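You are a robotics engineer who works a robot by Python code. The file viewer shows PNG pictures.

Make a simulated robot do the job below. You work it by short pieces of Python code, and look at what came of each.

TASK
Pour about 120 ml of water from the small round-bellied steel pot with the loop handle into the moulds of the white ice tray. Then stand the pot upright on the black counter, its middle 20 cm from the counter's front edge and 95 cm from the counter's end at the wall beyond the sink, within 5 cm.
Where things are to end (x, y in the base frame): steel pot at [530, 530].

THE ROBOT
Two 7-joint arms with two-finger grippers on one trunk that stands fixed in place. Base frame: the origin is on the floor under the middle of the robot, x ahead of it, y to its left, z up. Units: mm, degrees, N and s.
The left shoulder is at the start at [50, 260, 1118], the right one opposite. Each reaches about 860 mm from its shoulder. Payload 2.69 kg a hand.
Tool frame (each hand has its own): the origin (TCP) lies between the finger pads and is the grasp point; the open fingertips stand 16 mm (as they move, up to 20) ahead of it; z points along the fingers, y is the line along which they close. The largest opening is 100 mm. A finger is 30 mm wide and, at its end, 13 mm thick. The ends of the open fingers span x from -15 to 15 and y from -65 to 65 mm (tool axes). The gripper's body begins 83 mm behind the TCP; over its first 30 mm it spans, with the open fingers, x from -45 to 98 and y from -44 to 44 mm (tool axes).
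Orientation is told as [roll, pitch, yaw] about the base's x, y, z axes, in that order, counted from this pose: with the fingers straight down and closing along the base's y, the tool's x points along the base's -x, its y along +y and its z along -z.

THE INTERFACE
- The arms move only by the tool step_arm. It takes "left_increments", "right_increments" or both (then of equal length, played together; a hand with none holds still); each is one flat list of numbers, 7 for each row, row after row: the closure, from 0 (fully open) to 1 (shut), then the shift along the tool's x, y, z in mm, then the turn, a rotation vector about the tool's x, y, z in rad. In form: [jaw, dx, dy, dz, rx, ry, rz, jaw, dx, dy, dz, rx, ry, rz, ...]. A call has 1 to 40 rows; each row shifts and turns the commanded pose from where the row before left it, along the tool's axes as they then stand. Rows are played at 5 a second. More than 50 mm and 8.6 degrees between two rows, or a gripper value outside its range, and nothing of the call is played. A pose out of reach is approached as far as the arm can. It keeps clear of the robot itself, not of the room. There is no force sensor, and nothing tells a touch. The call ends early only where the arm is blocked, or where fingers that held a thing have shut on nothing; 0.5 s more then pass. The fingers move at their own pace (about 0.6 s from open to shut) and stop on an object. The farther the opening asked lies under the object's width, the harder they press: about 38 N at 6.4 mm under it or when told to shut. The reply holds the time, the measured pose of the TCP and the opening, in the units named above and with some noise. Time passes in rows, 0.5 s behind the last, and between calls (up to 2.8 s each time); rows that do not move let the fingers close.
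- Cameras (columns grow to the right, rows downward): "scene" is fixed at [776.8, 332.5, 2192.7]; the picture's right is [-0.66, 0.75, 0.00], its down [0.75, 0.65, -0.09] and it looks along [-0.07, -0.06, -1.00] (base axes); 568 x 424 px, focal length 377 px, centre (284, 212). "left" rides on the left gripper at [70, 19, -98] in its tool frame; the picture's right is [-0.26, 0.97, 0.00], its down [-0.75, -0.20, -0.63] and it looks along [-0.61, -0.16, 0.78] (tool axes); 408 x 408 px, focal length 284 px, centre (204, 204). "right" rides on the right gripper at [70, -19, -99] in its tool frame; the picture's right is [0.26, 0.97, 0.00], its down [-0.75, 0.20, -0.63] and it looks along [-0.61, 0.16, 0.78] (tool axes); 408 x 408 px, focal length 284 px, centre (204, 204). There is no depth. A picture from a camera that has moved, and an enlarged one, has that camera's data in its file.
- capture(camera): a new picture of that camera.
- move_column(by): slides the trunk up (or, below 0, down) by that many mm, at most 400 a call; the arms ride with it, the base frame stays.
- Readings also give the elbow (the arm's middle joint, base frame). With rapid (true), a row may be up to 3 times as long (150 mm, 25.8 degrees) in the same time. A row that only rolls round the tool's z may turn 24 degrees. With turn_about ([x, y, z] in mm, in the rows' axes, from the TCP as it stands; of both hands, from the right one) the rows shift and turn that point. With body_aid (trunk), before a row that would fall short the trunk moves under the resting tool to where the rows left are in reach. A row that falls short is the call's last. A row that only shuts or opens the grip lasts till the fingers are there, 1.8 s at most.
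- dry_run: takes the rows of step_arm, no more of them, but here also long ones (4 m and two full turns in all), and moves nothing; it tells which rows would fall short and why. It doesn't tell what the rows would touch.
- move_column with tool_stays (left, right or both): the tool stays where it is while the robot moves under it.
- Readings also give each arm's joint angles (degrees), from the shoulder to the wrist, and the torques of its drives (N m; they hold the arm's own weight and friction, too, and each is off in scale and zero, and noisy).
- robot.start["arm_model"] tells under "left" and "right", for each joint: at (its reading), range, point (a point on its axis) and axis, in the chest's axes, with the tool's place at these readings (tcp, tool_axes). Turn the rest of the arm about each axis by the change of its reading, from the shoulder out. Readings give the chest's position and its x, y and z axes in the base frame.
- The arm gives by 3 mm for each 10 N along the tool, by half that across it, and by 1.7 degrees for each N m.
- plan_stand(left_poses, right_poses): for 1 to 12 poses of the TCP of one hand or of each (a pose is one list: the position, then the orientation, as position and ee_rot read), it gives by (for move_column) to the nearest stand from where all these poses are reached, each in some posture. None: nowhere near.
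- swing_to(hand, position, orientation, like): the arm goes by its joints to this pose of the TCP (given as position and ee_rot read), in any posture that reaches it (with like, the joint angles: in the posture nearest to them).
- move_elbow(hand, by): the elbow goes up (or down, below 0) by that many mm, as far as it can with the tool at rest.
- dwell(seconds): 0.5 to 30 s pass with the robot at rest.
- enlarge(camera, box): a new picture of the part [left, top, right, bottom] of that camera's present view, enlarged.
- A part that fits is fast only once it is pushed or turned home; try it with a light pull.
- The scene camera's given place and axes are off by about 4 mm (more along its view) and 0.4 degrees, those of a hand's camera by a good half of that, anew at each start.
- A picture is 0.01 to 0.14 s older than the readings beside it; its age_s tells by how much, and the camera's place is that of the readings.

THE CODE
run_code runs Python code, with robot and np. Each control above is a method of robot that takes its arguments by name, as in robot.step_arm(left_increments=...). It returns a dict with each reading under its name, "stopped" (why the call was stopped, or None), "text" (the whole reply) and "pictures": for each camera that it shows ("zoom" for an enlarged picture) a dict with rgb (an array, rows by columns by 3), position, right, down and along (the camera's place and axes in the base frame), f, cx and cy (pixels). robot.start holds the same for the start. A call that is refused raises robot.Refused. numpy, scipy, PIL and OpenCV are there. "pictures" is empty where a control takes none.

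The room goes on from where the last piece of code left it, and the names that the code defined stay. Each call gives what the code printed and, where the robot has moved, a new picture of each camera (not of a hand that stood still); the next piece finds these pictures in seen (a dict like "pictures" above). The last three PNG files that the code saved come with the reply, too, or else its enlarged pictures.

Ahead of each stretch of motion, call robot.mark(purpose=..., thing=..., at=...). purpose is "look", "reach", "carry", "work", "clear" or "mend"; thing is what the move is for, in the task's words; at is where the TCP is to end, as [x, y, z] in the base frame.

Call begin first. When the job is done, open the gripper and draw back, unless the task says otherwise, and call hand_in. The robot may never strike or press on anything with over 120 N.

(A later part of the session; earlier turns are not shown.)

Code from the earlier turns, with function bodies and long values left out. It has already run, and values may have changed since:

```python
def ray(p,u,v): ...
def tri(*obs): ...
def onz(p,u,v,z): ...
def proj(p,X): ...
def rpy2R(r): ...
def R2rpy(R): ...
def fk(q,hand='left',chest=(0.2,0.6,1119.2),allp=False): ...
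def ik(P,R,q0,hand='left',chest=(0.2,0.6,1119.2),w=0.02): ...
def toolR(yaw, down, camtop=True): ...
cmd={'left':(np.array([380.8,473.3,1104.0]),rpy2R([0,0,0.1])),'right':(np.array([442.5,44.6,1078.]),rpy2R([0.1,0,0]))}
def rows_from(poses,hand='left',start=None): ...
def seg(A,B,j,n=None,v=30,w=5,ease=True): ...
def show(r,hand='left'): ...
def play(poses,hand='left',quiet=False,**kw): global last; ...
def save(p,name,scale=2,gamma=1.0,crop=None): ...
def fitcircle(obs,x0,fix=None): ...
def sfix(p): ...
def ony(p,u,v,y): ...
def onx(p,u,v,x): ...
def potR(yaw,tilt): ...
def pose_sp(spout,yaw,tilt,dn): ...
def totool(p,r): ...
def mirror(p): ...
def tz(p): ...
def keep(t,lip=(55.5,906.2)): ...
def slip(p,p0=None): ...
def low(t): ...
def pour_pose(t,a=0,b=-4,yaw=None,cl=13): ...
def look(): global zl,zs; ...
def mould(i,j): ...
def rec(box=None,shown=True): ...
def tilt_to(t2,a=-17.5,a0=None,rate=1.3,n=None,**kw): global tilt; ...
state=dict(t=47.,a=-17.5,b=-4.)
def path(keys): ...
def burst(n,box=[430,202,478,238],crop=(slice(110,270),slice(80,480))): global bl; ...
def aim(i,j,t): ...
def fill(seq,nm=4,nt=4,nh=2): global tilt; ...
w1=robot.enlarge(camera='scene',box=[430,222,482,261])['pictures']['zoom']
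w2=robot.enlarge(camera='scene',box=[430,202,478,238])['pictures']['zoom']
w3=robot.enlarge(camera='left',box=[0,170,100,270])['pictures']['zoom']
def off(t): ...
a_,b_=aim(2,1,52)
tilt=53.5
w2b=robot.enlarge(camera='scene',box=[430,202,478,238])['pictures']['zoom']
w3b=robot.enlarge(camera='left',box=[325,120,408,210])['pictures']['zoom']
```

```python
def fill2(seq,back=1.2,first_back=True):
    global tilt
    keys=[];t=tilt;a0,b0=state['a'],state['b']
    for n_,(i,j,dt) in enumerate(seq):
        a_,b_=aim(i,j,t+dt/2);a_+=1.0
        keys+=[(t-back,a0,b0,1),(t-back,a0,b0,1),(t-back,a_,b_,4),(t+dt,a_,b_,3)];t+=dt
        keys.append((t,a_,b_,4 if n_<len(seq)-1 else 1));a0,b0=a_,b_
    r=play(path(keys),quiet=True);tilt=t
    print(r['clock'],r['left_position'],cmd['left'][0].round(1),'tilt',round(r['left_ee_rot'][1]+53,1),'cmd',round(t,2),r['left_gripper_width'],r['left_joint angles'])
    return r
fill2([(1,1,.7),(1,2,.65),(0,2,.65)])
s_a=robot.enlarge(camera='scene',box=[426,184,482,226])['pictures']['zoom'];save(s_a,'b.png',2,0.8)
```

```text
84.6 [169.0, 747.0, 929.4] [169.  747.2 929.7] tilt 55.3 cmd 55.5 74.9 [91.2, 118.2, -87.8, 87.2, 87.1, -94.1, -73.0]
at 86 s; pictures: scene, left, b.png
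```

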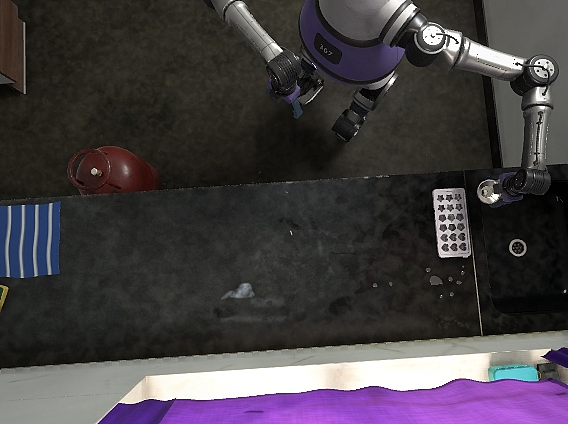

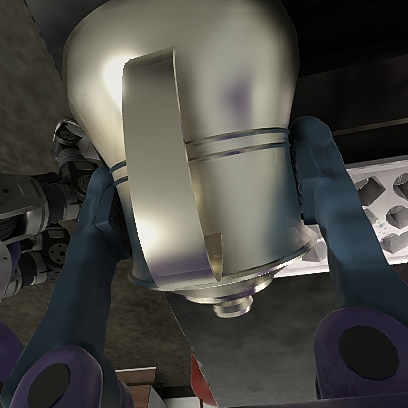

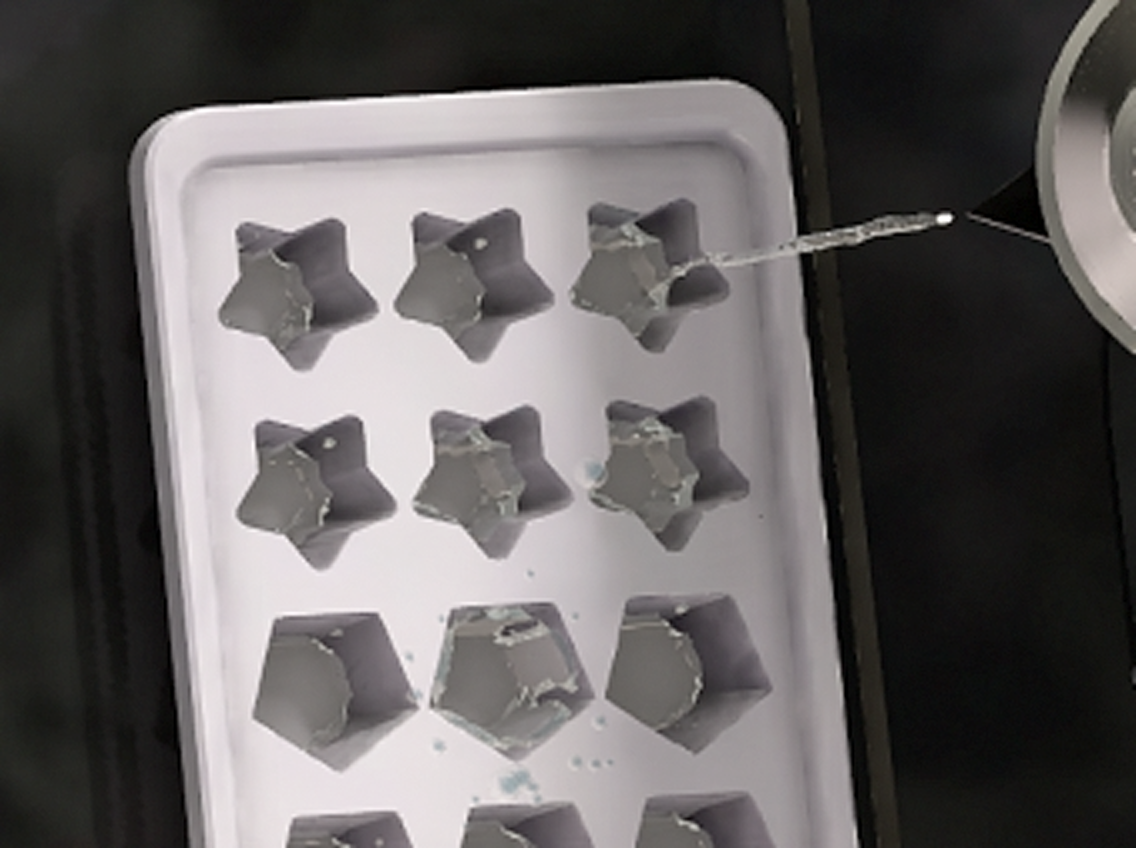

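```python
low0=low
def low(t): return min(low0(t),-2.)
fill2([(0,1,1.2),(0,0,1.2),(1,0,1.2)])
burst(2,box=[426,184,482,226],crop=(slice(20,400),slice(40,540)))
look()
```

```text
96.7 [241.7, 722.8, 928.0] [241.2 724.2 928.2] tilt 59.0 cmd 59.1 74.9 [88.0, 108.6, -86.5, 88.3, 85.1, -94.4, -62.4]
slip [(0, 0, 0.81), (0, 0, 0.64), (0, 2, 0.54)]
at 101 s; pictures: scene, left, c.png, a.png
```

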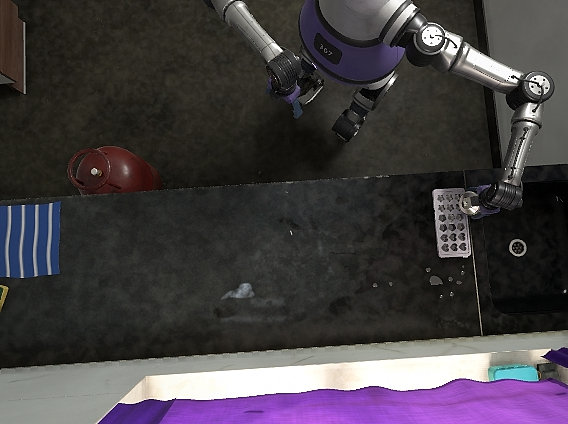

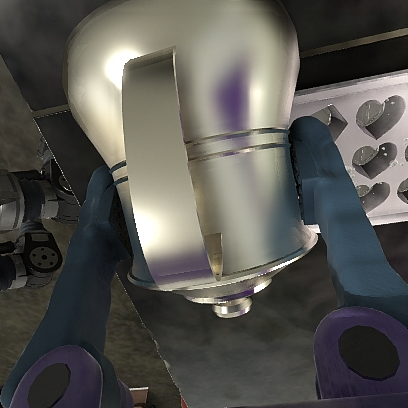

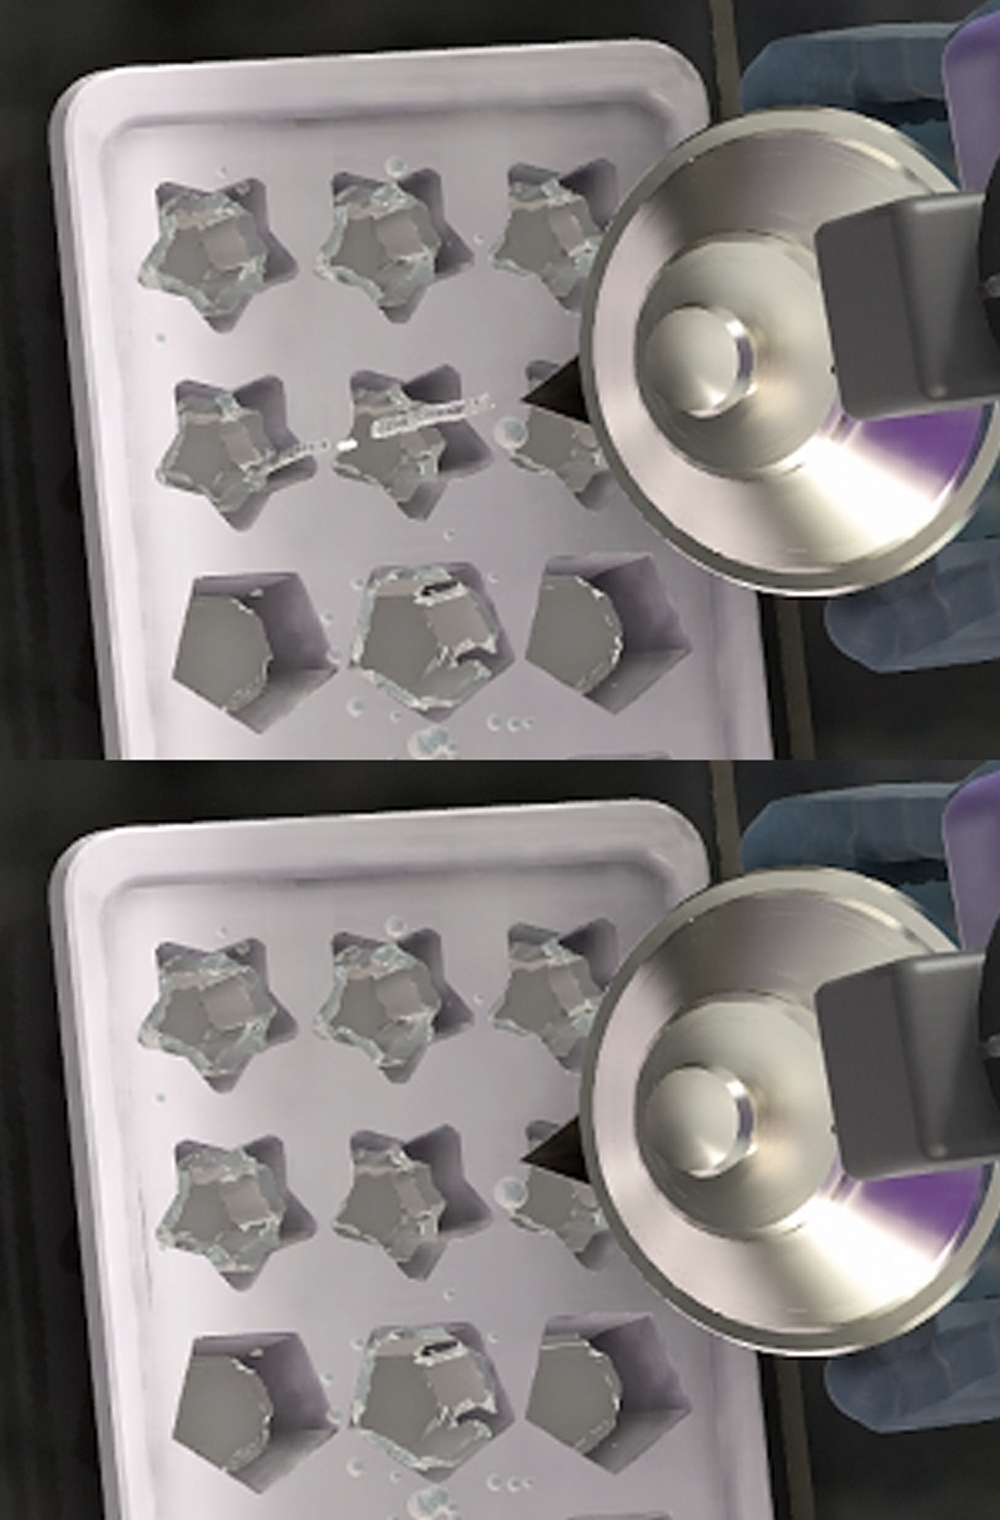

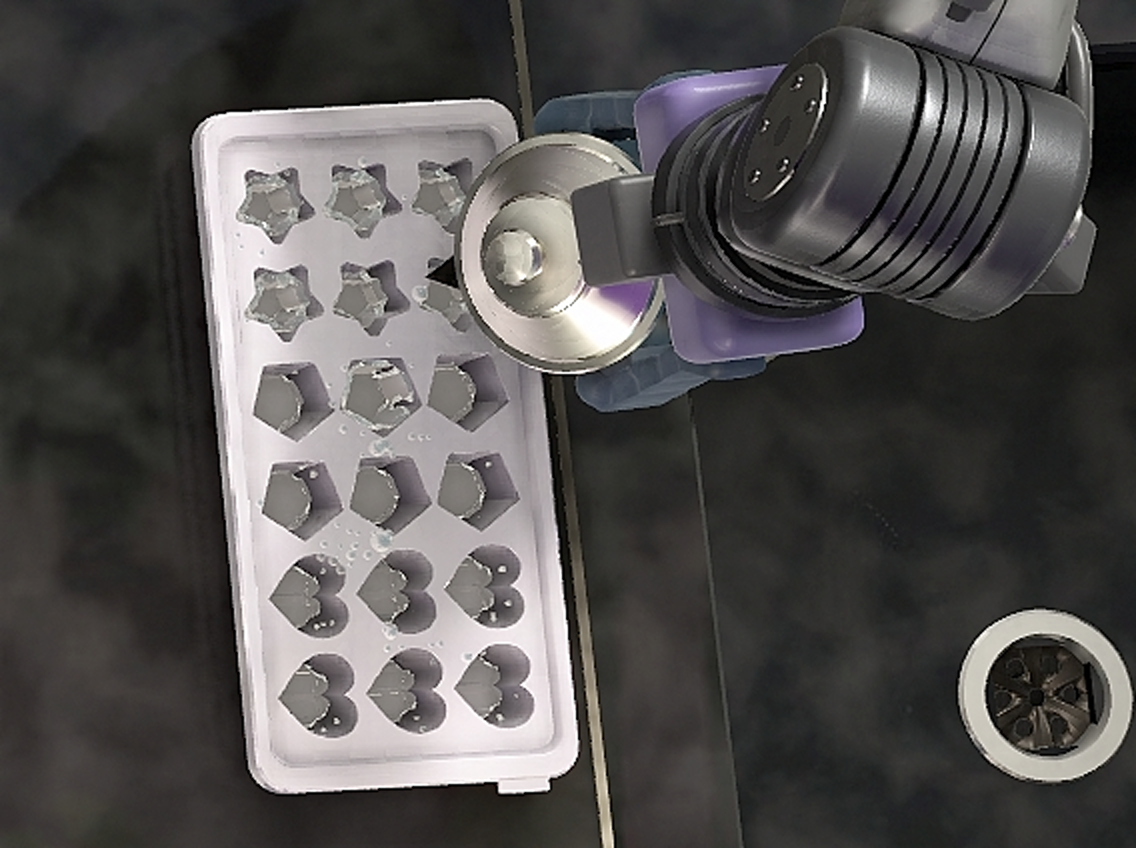

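```python
print([(t,keep(t+1.5,(35,880)),keep(t+1.5,(34,890))) for t in range(45,95,5)])
def aim(i,j,t): return (i-2.5)*35.5-4.2,(1-j)*31.7-off(t)
fill2([(2,0,1.55),(3,0,1.55),(4,0,1.55)])
burst(2,box=[428,208,484,250],crop=(slice(20,400),slice(40,540)))
look()
```

```text
[(45, np.float64(117.97), np.float64(162.538)), (50, np.float64(98.793), np.float64(136.578)), (55, np.float64(82.202), np.float64(113.768)), (60, np.float64(67.759), np.float64(93.431)), (65, np.float64(55.137), np.float64(75.615)), (70, np.float64(43.733), np.float64(59.305)), (75, np.float64(33.903), np.float64(45.334)), (80, np.float64(24.943), np.float64(32.577)), (85, np.float64(17.143), np.float64(21.525)), (90, np.float64(10.492), np.float64(12.393))]
111.6 [320.7, 795.3, 924.7] [320.5 794.7 925.9] tilt 63.6 cmd 63.75 74.9 [86.9, 87.9, -85.2, 57.3, 78.9, -94.4, -73.0]
slip [(2, 0, 0.66), (0, 0, 0.63), (0, 2, 0.54)]
at 115 s; pictures: scene, left, c.png, a.png
```

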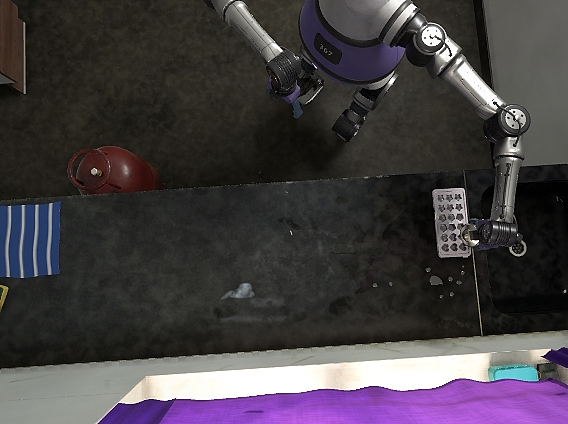

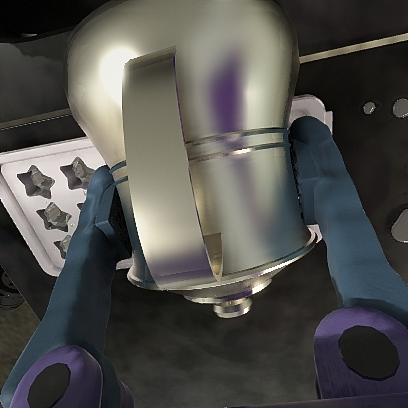

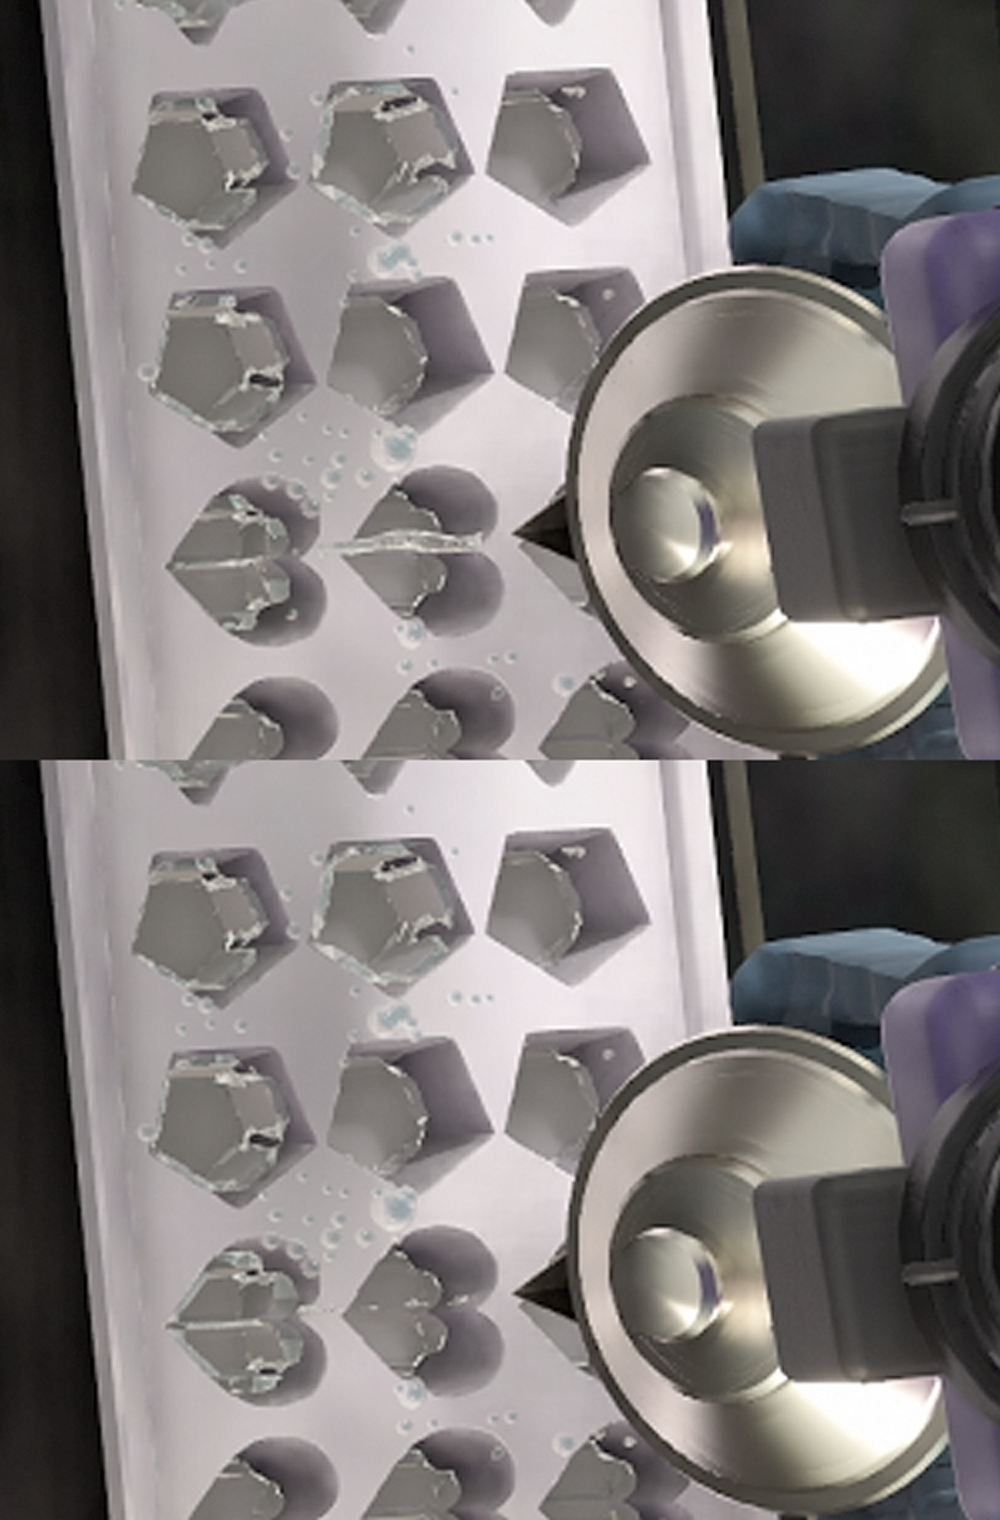

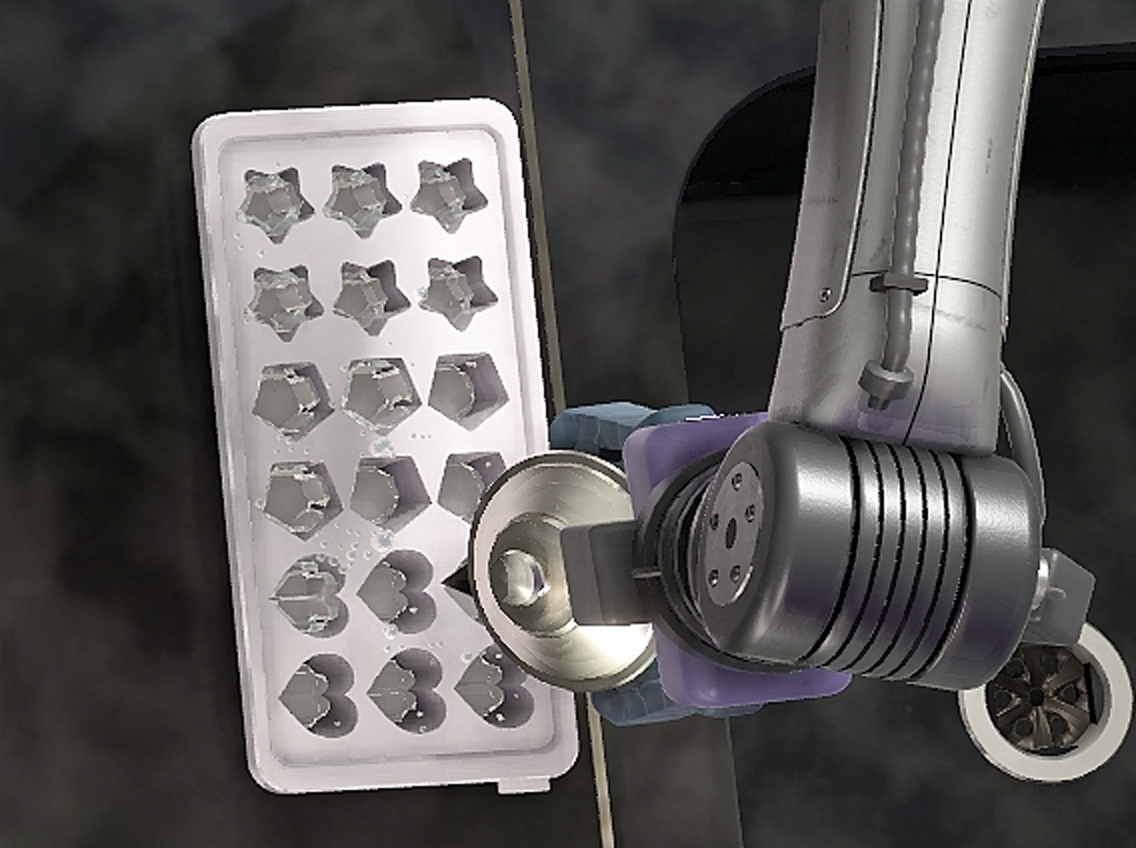

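```python
def off(t): return 31*np.sqrt((19-low(t))/59)+1.5
ks=[pour_pose(t,*aim(i,j,t)) for i,j,t in [(5,0,62.5),(5,1,64.3),(5,2,66),(4,2,70),(4,1,72),(3,1,75),(3,2,78),(2,2,82),(1,2,85)]]
d=robot.dry_run(left_increments=rows_from([(*k,1) for k in ks]))['text'];print(d)
d2=robot.dry_run(left_increments=rows_from([(*k,1) for k in ks[:4]]))['text'] if 'every row' not in d else d
if 'every row' in d2:
    fill2([(5,0,1.8),(5,1,1.85),(5,2,1.9)])
    burst(2,box=[430,220,486,262],crop=(slice(20,420),slice(40,540)))
    look()
```

```text
every row is in reach
127.0 [306.4, 861.3, 923.7] [305.4 861.5 922.6] tilt 69.1 cmd 69.3 74.9 [87.1, 76.8, -84.3, 29.9, 70.9, -91.4, -89.2]
slip [(1, 0, 0.67), (0, 0, 0.59), (0, 1, 0.55)]
at 131 s; pictures: scene, left, c.png, a.png
```

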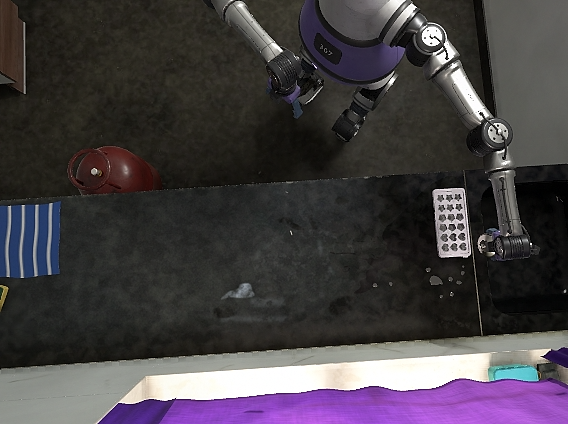

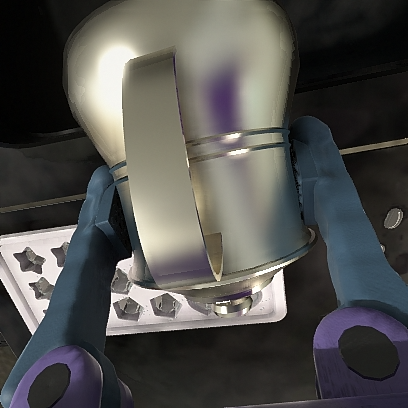

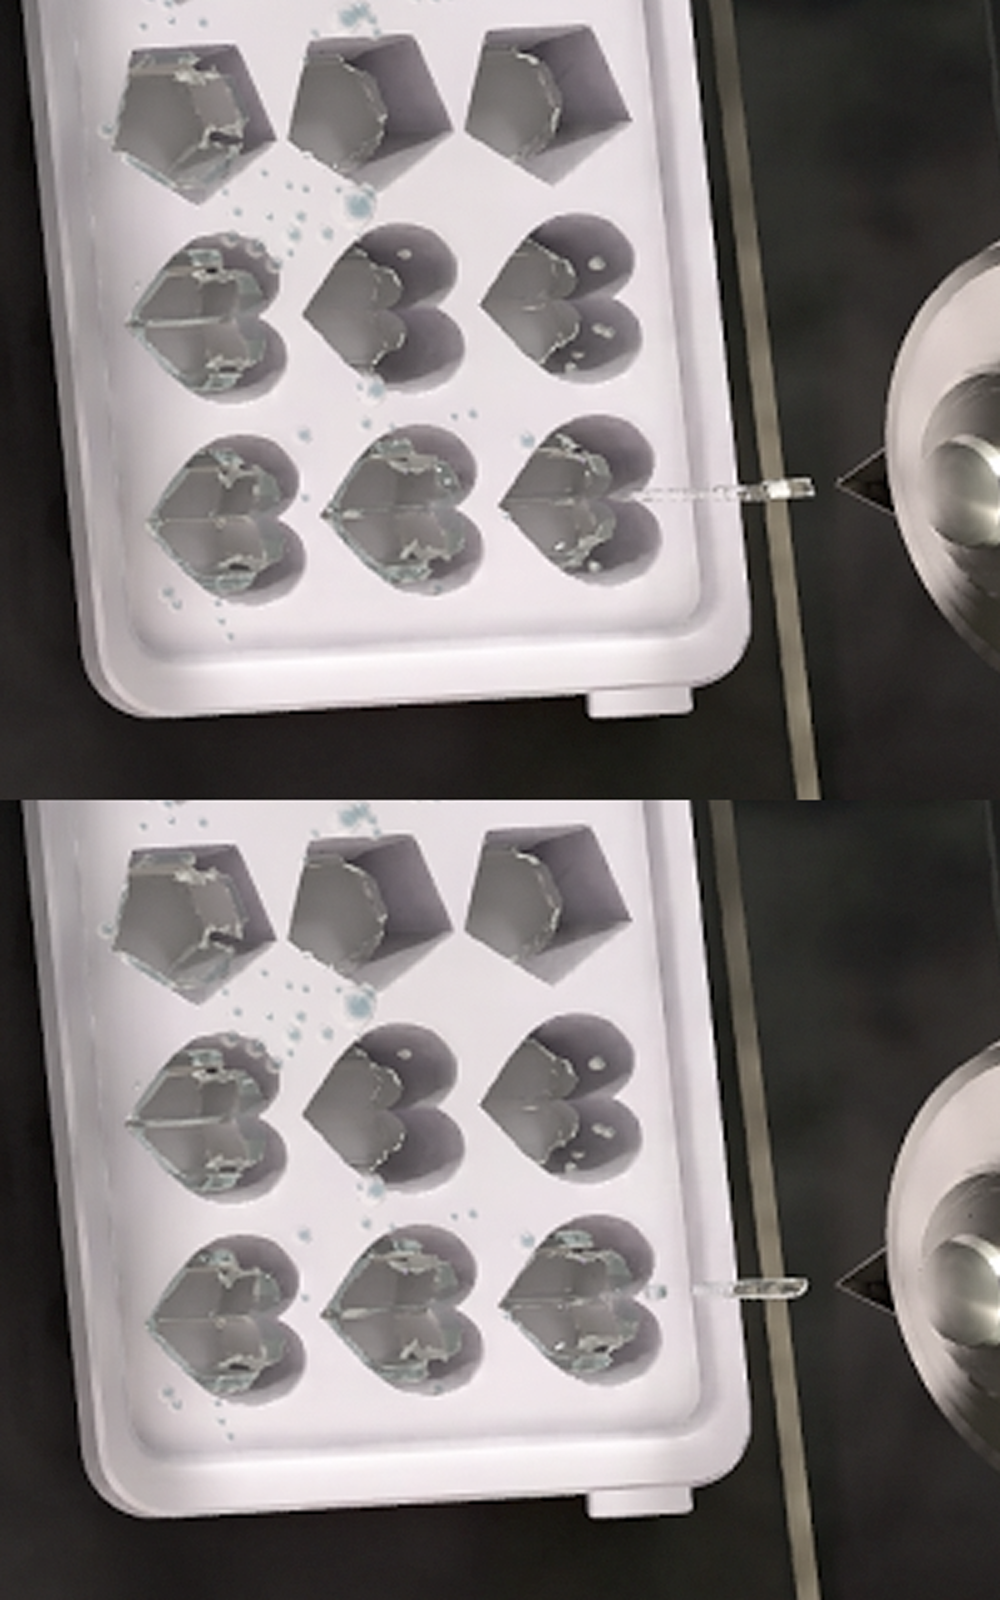

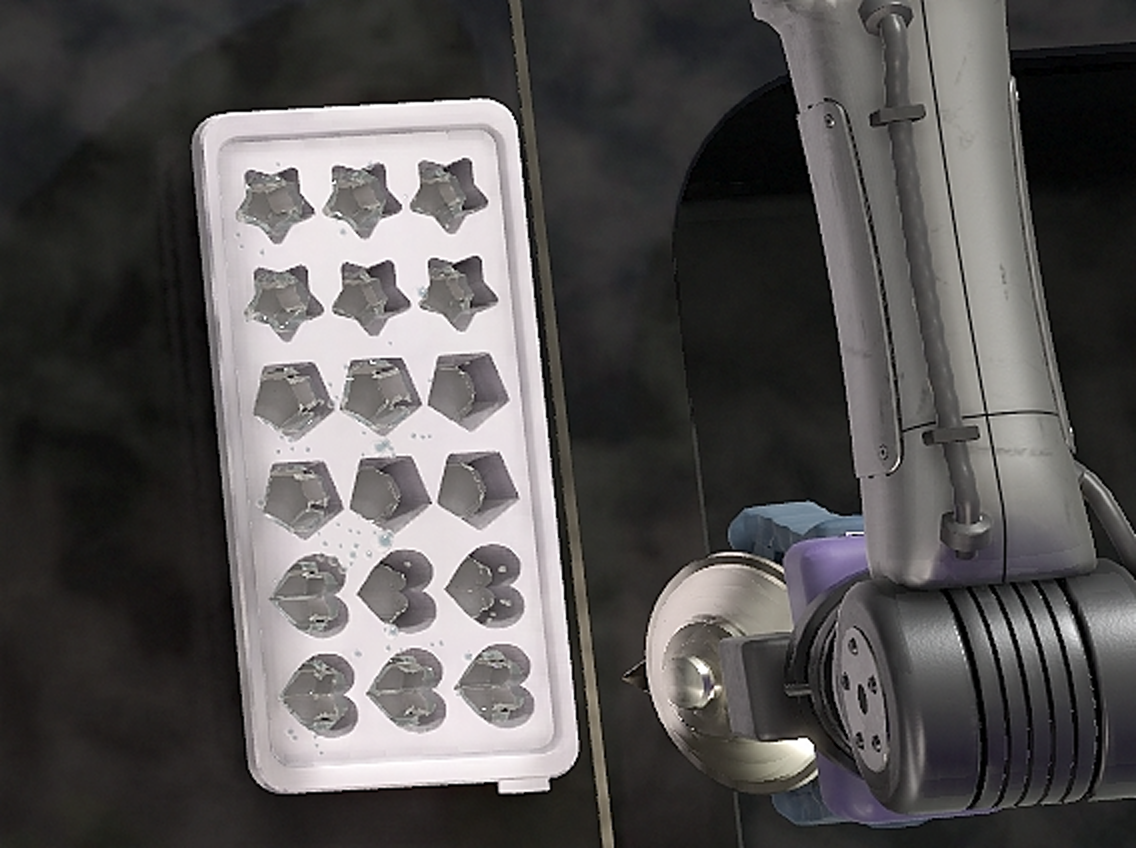

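```python
def off(t): return 31*np.sqrt((19-low(t))/59)
fill2([(4,2,2.2),(4,1,2.3),(3,1,2.45)])
burst(2,box=[428,208,484,250],crop=(slice(20,400),slice(40,540)))
look()
```

```text
141.6 [283.1, 782.9, 918.5] [284.3 781.9 918.1] tilt 76.3 cmd 76.25 74.9 [81.0, 92.7, -84.0, 70.8, 70.4, -97.6, -64.7]
slip [(0, 1, 0.66), (-1, 0, 0.47), (0, 0, 0.46)]
at 145 s; pictures: scene, left, c.png, a.png
```

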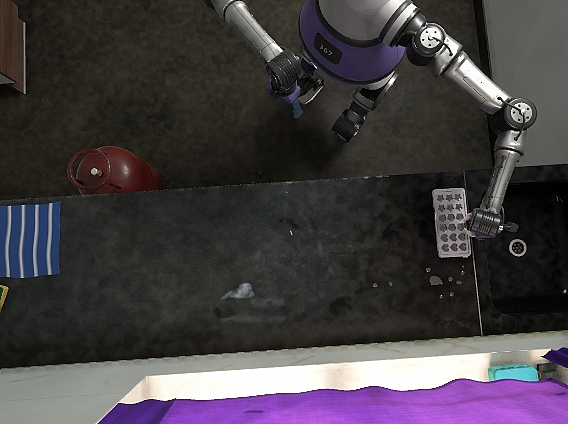

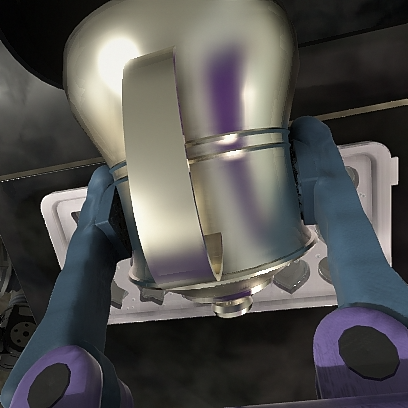

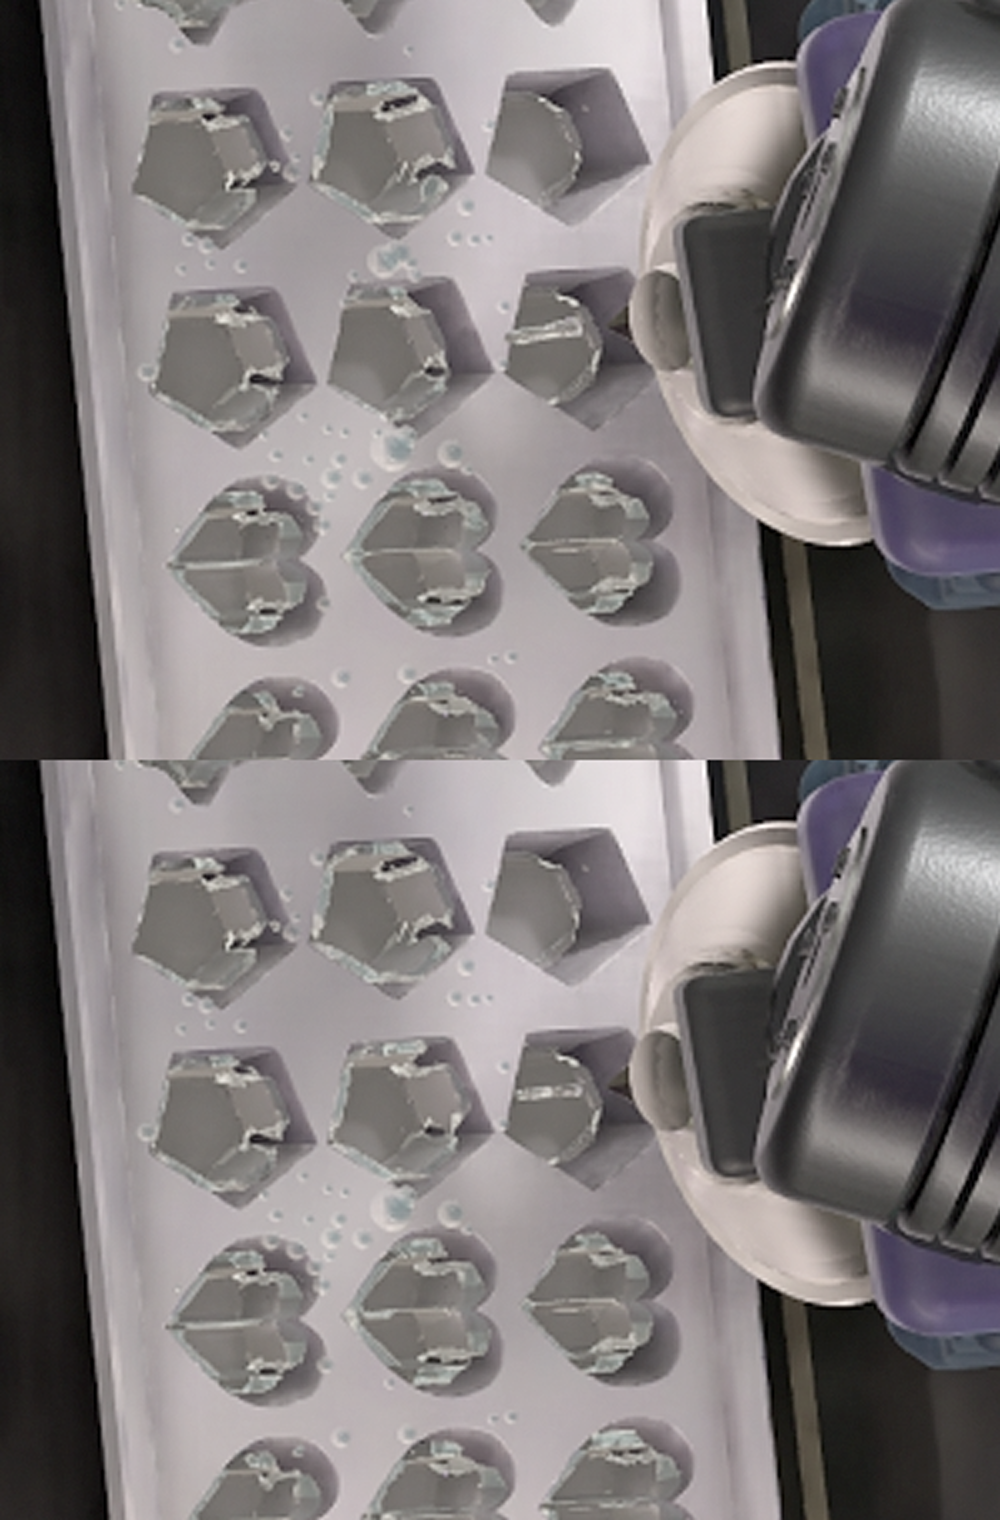

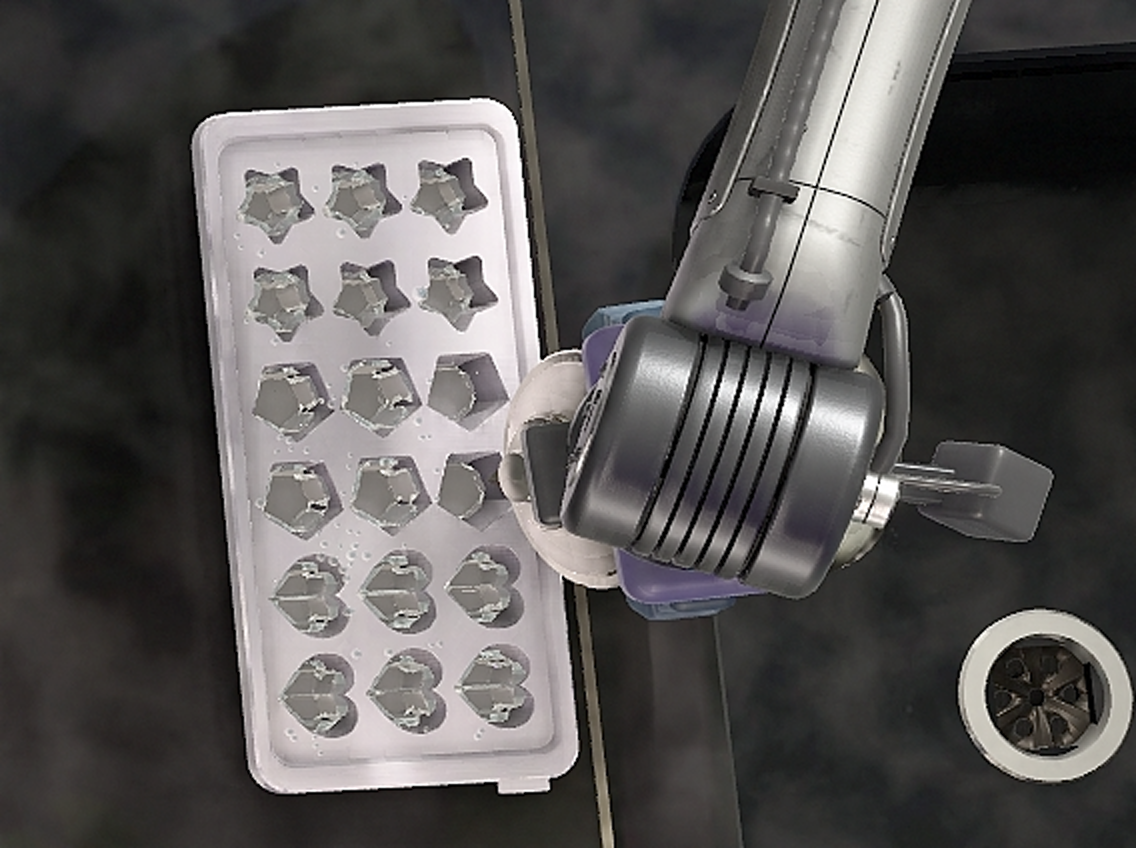

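```python
def aim(i,j,t): return (i-2.5)*35.5-3.0,(1-j)*31.7-off(t)
fill2([(3,2,2.6),(2,2,2.7)])
burst(2,box=[428,198,484,240],crop=(slice(20,400),slice(40,540)))
look()
```

```text
149.6 [243.8, 776.2, 913.9] [243.  775.6 916.5] tilt 81.3 cmd 81.55 74.9 [77.9, 98.8, -84.3, 79.9, 68.1, -98.1, -61.3]
slip [(0, 1, 0.69), (-1, 0, 0.45), (0, 0, 0.48)]
at 151 s; pictures: scene, left, c.png, a.png
```

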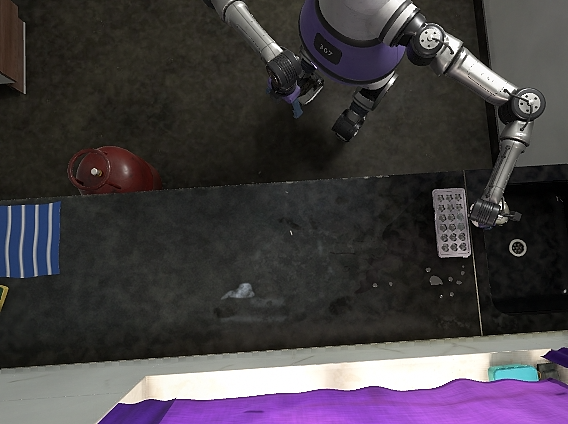

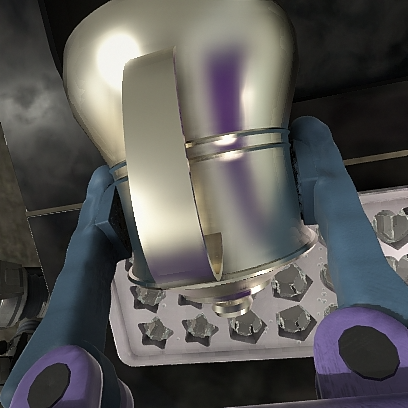

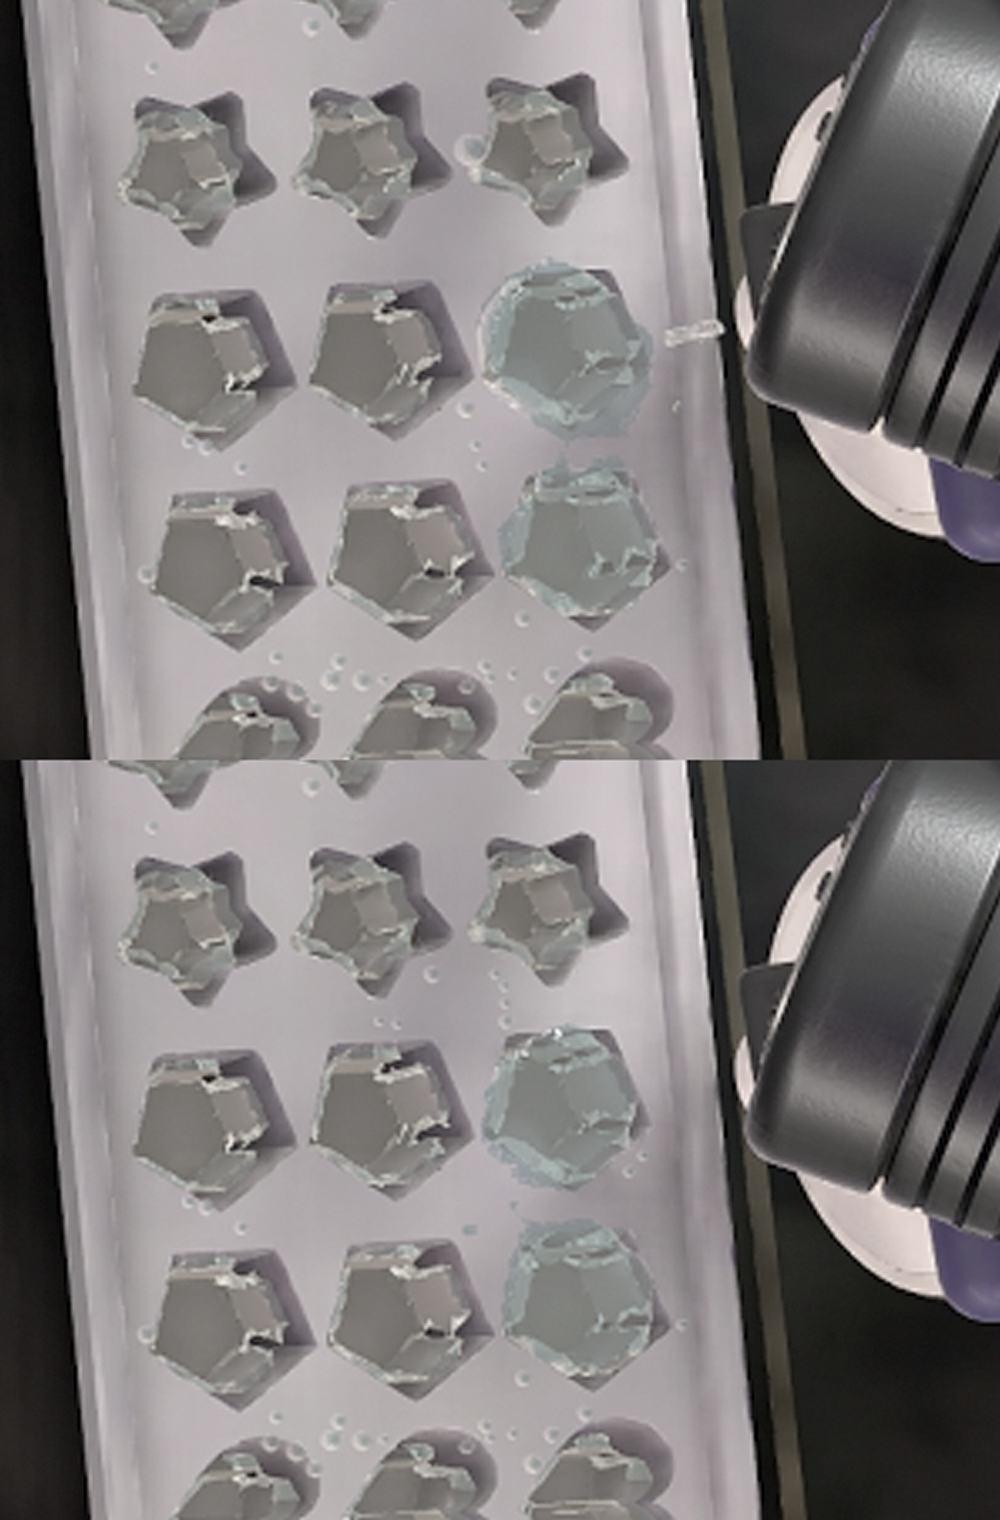

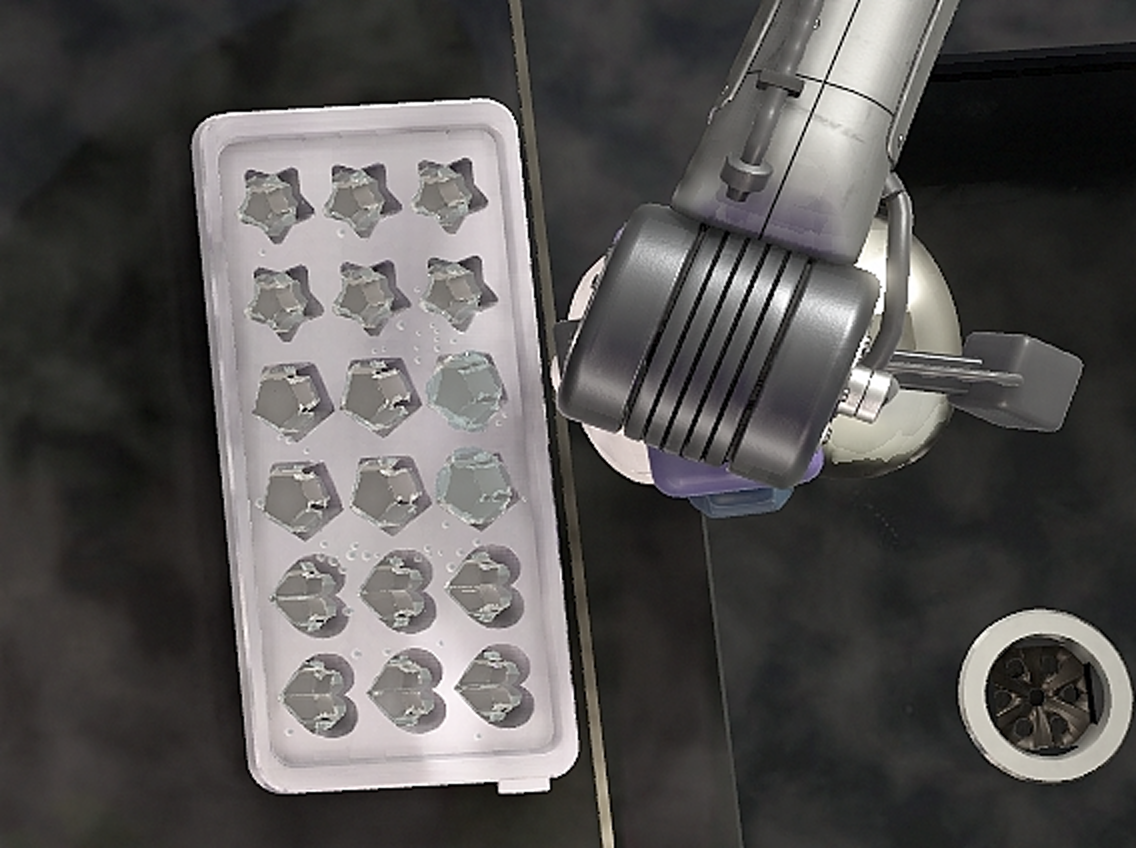

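```python
w2c=robot.enlarge(camera='scene',box=[430,202,478,238])['pictures']['zoom']
w3c=robot.enlarge(camera='left',box=[220,255,325,360])['pictures']['zoom']
save(w2c,'b.png',2,0.8);save(w3c,'c.png',2,0.7)
```

```text
at 151 s; pictures: b.png, c.png
```

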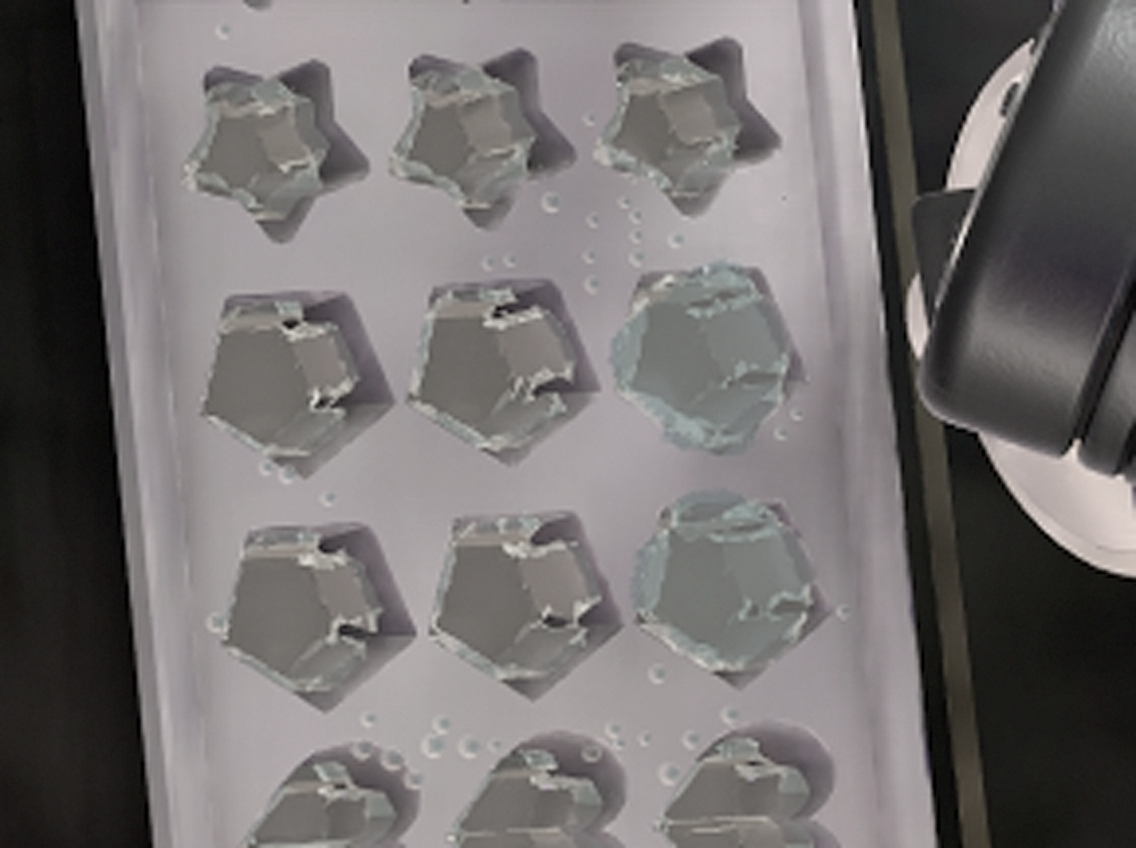

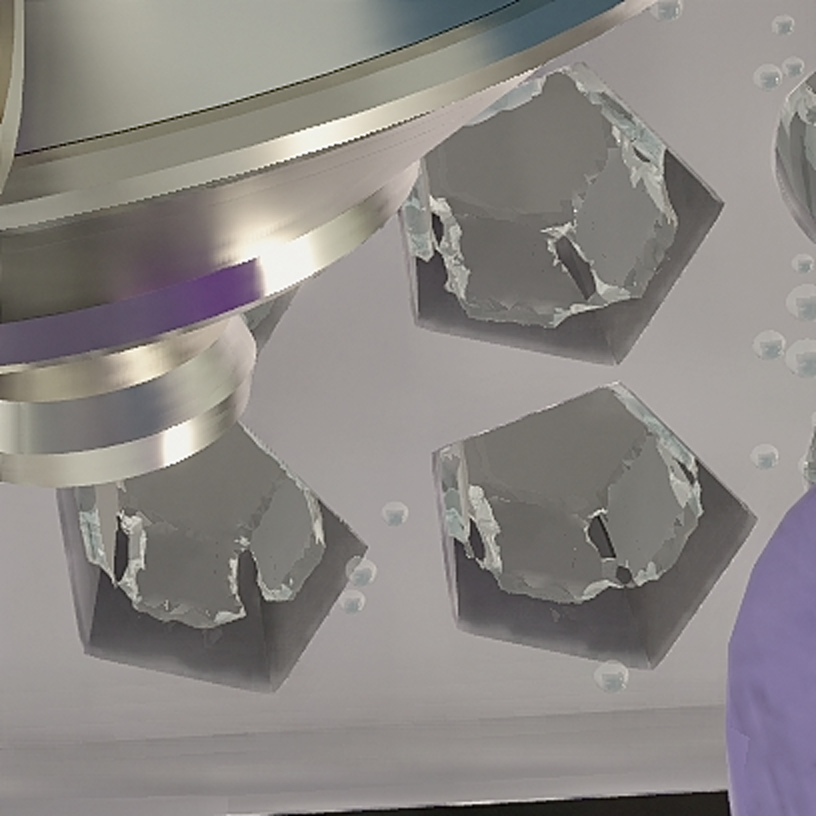

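```python
r=play(path([(79,state['a'],state['b']+4,4),(79,state['a'],state['b']+4,3)]),quiet=True)
w2c=robot.enlarge(camera='scene',box=[430,202,478,238])['pictures']['zoom']
w3c=robot.enlarge(camera='left',box=[220,240,325,345])['pictures']['zoom']
save(w2c,'b.png',2,0.8);save(w3c,'c.png',2,0.7)
```

```text
at 153 s; pictures: scene, b.png, c.png
```

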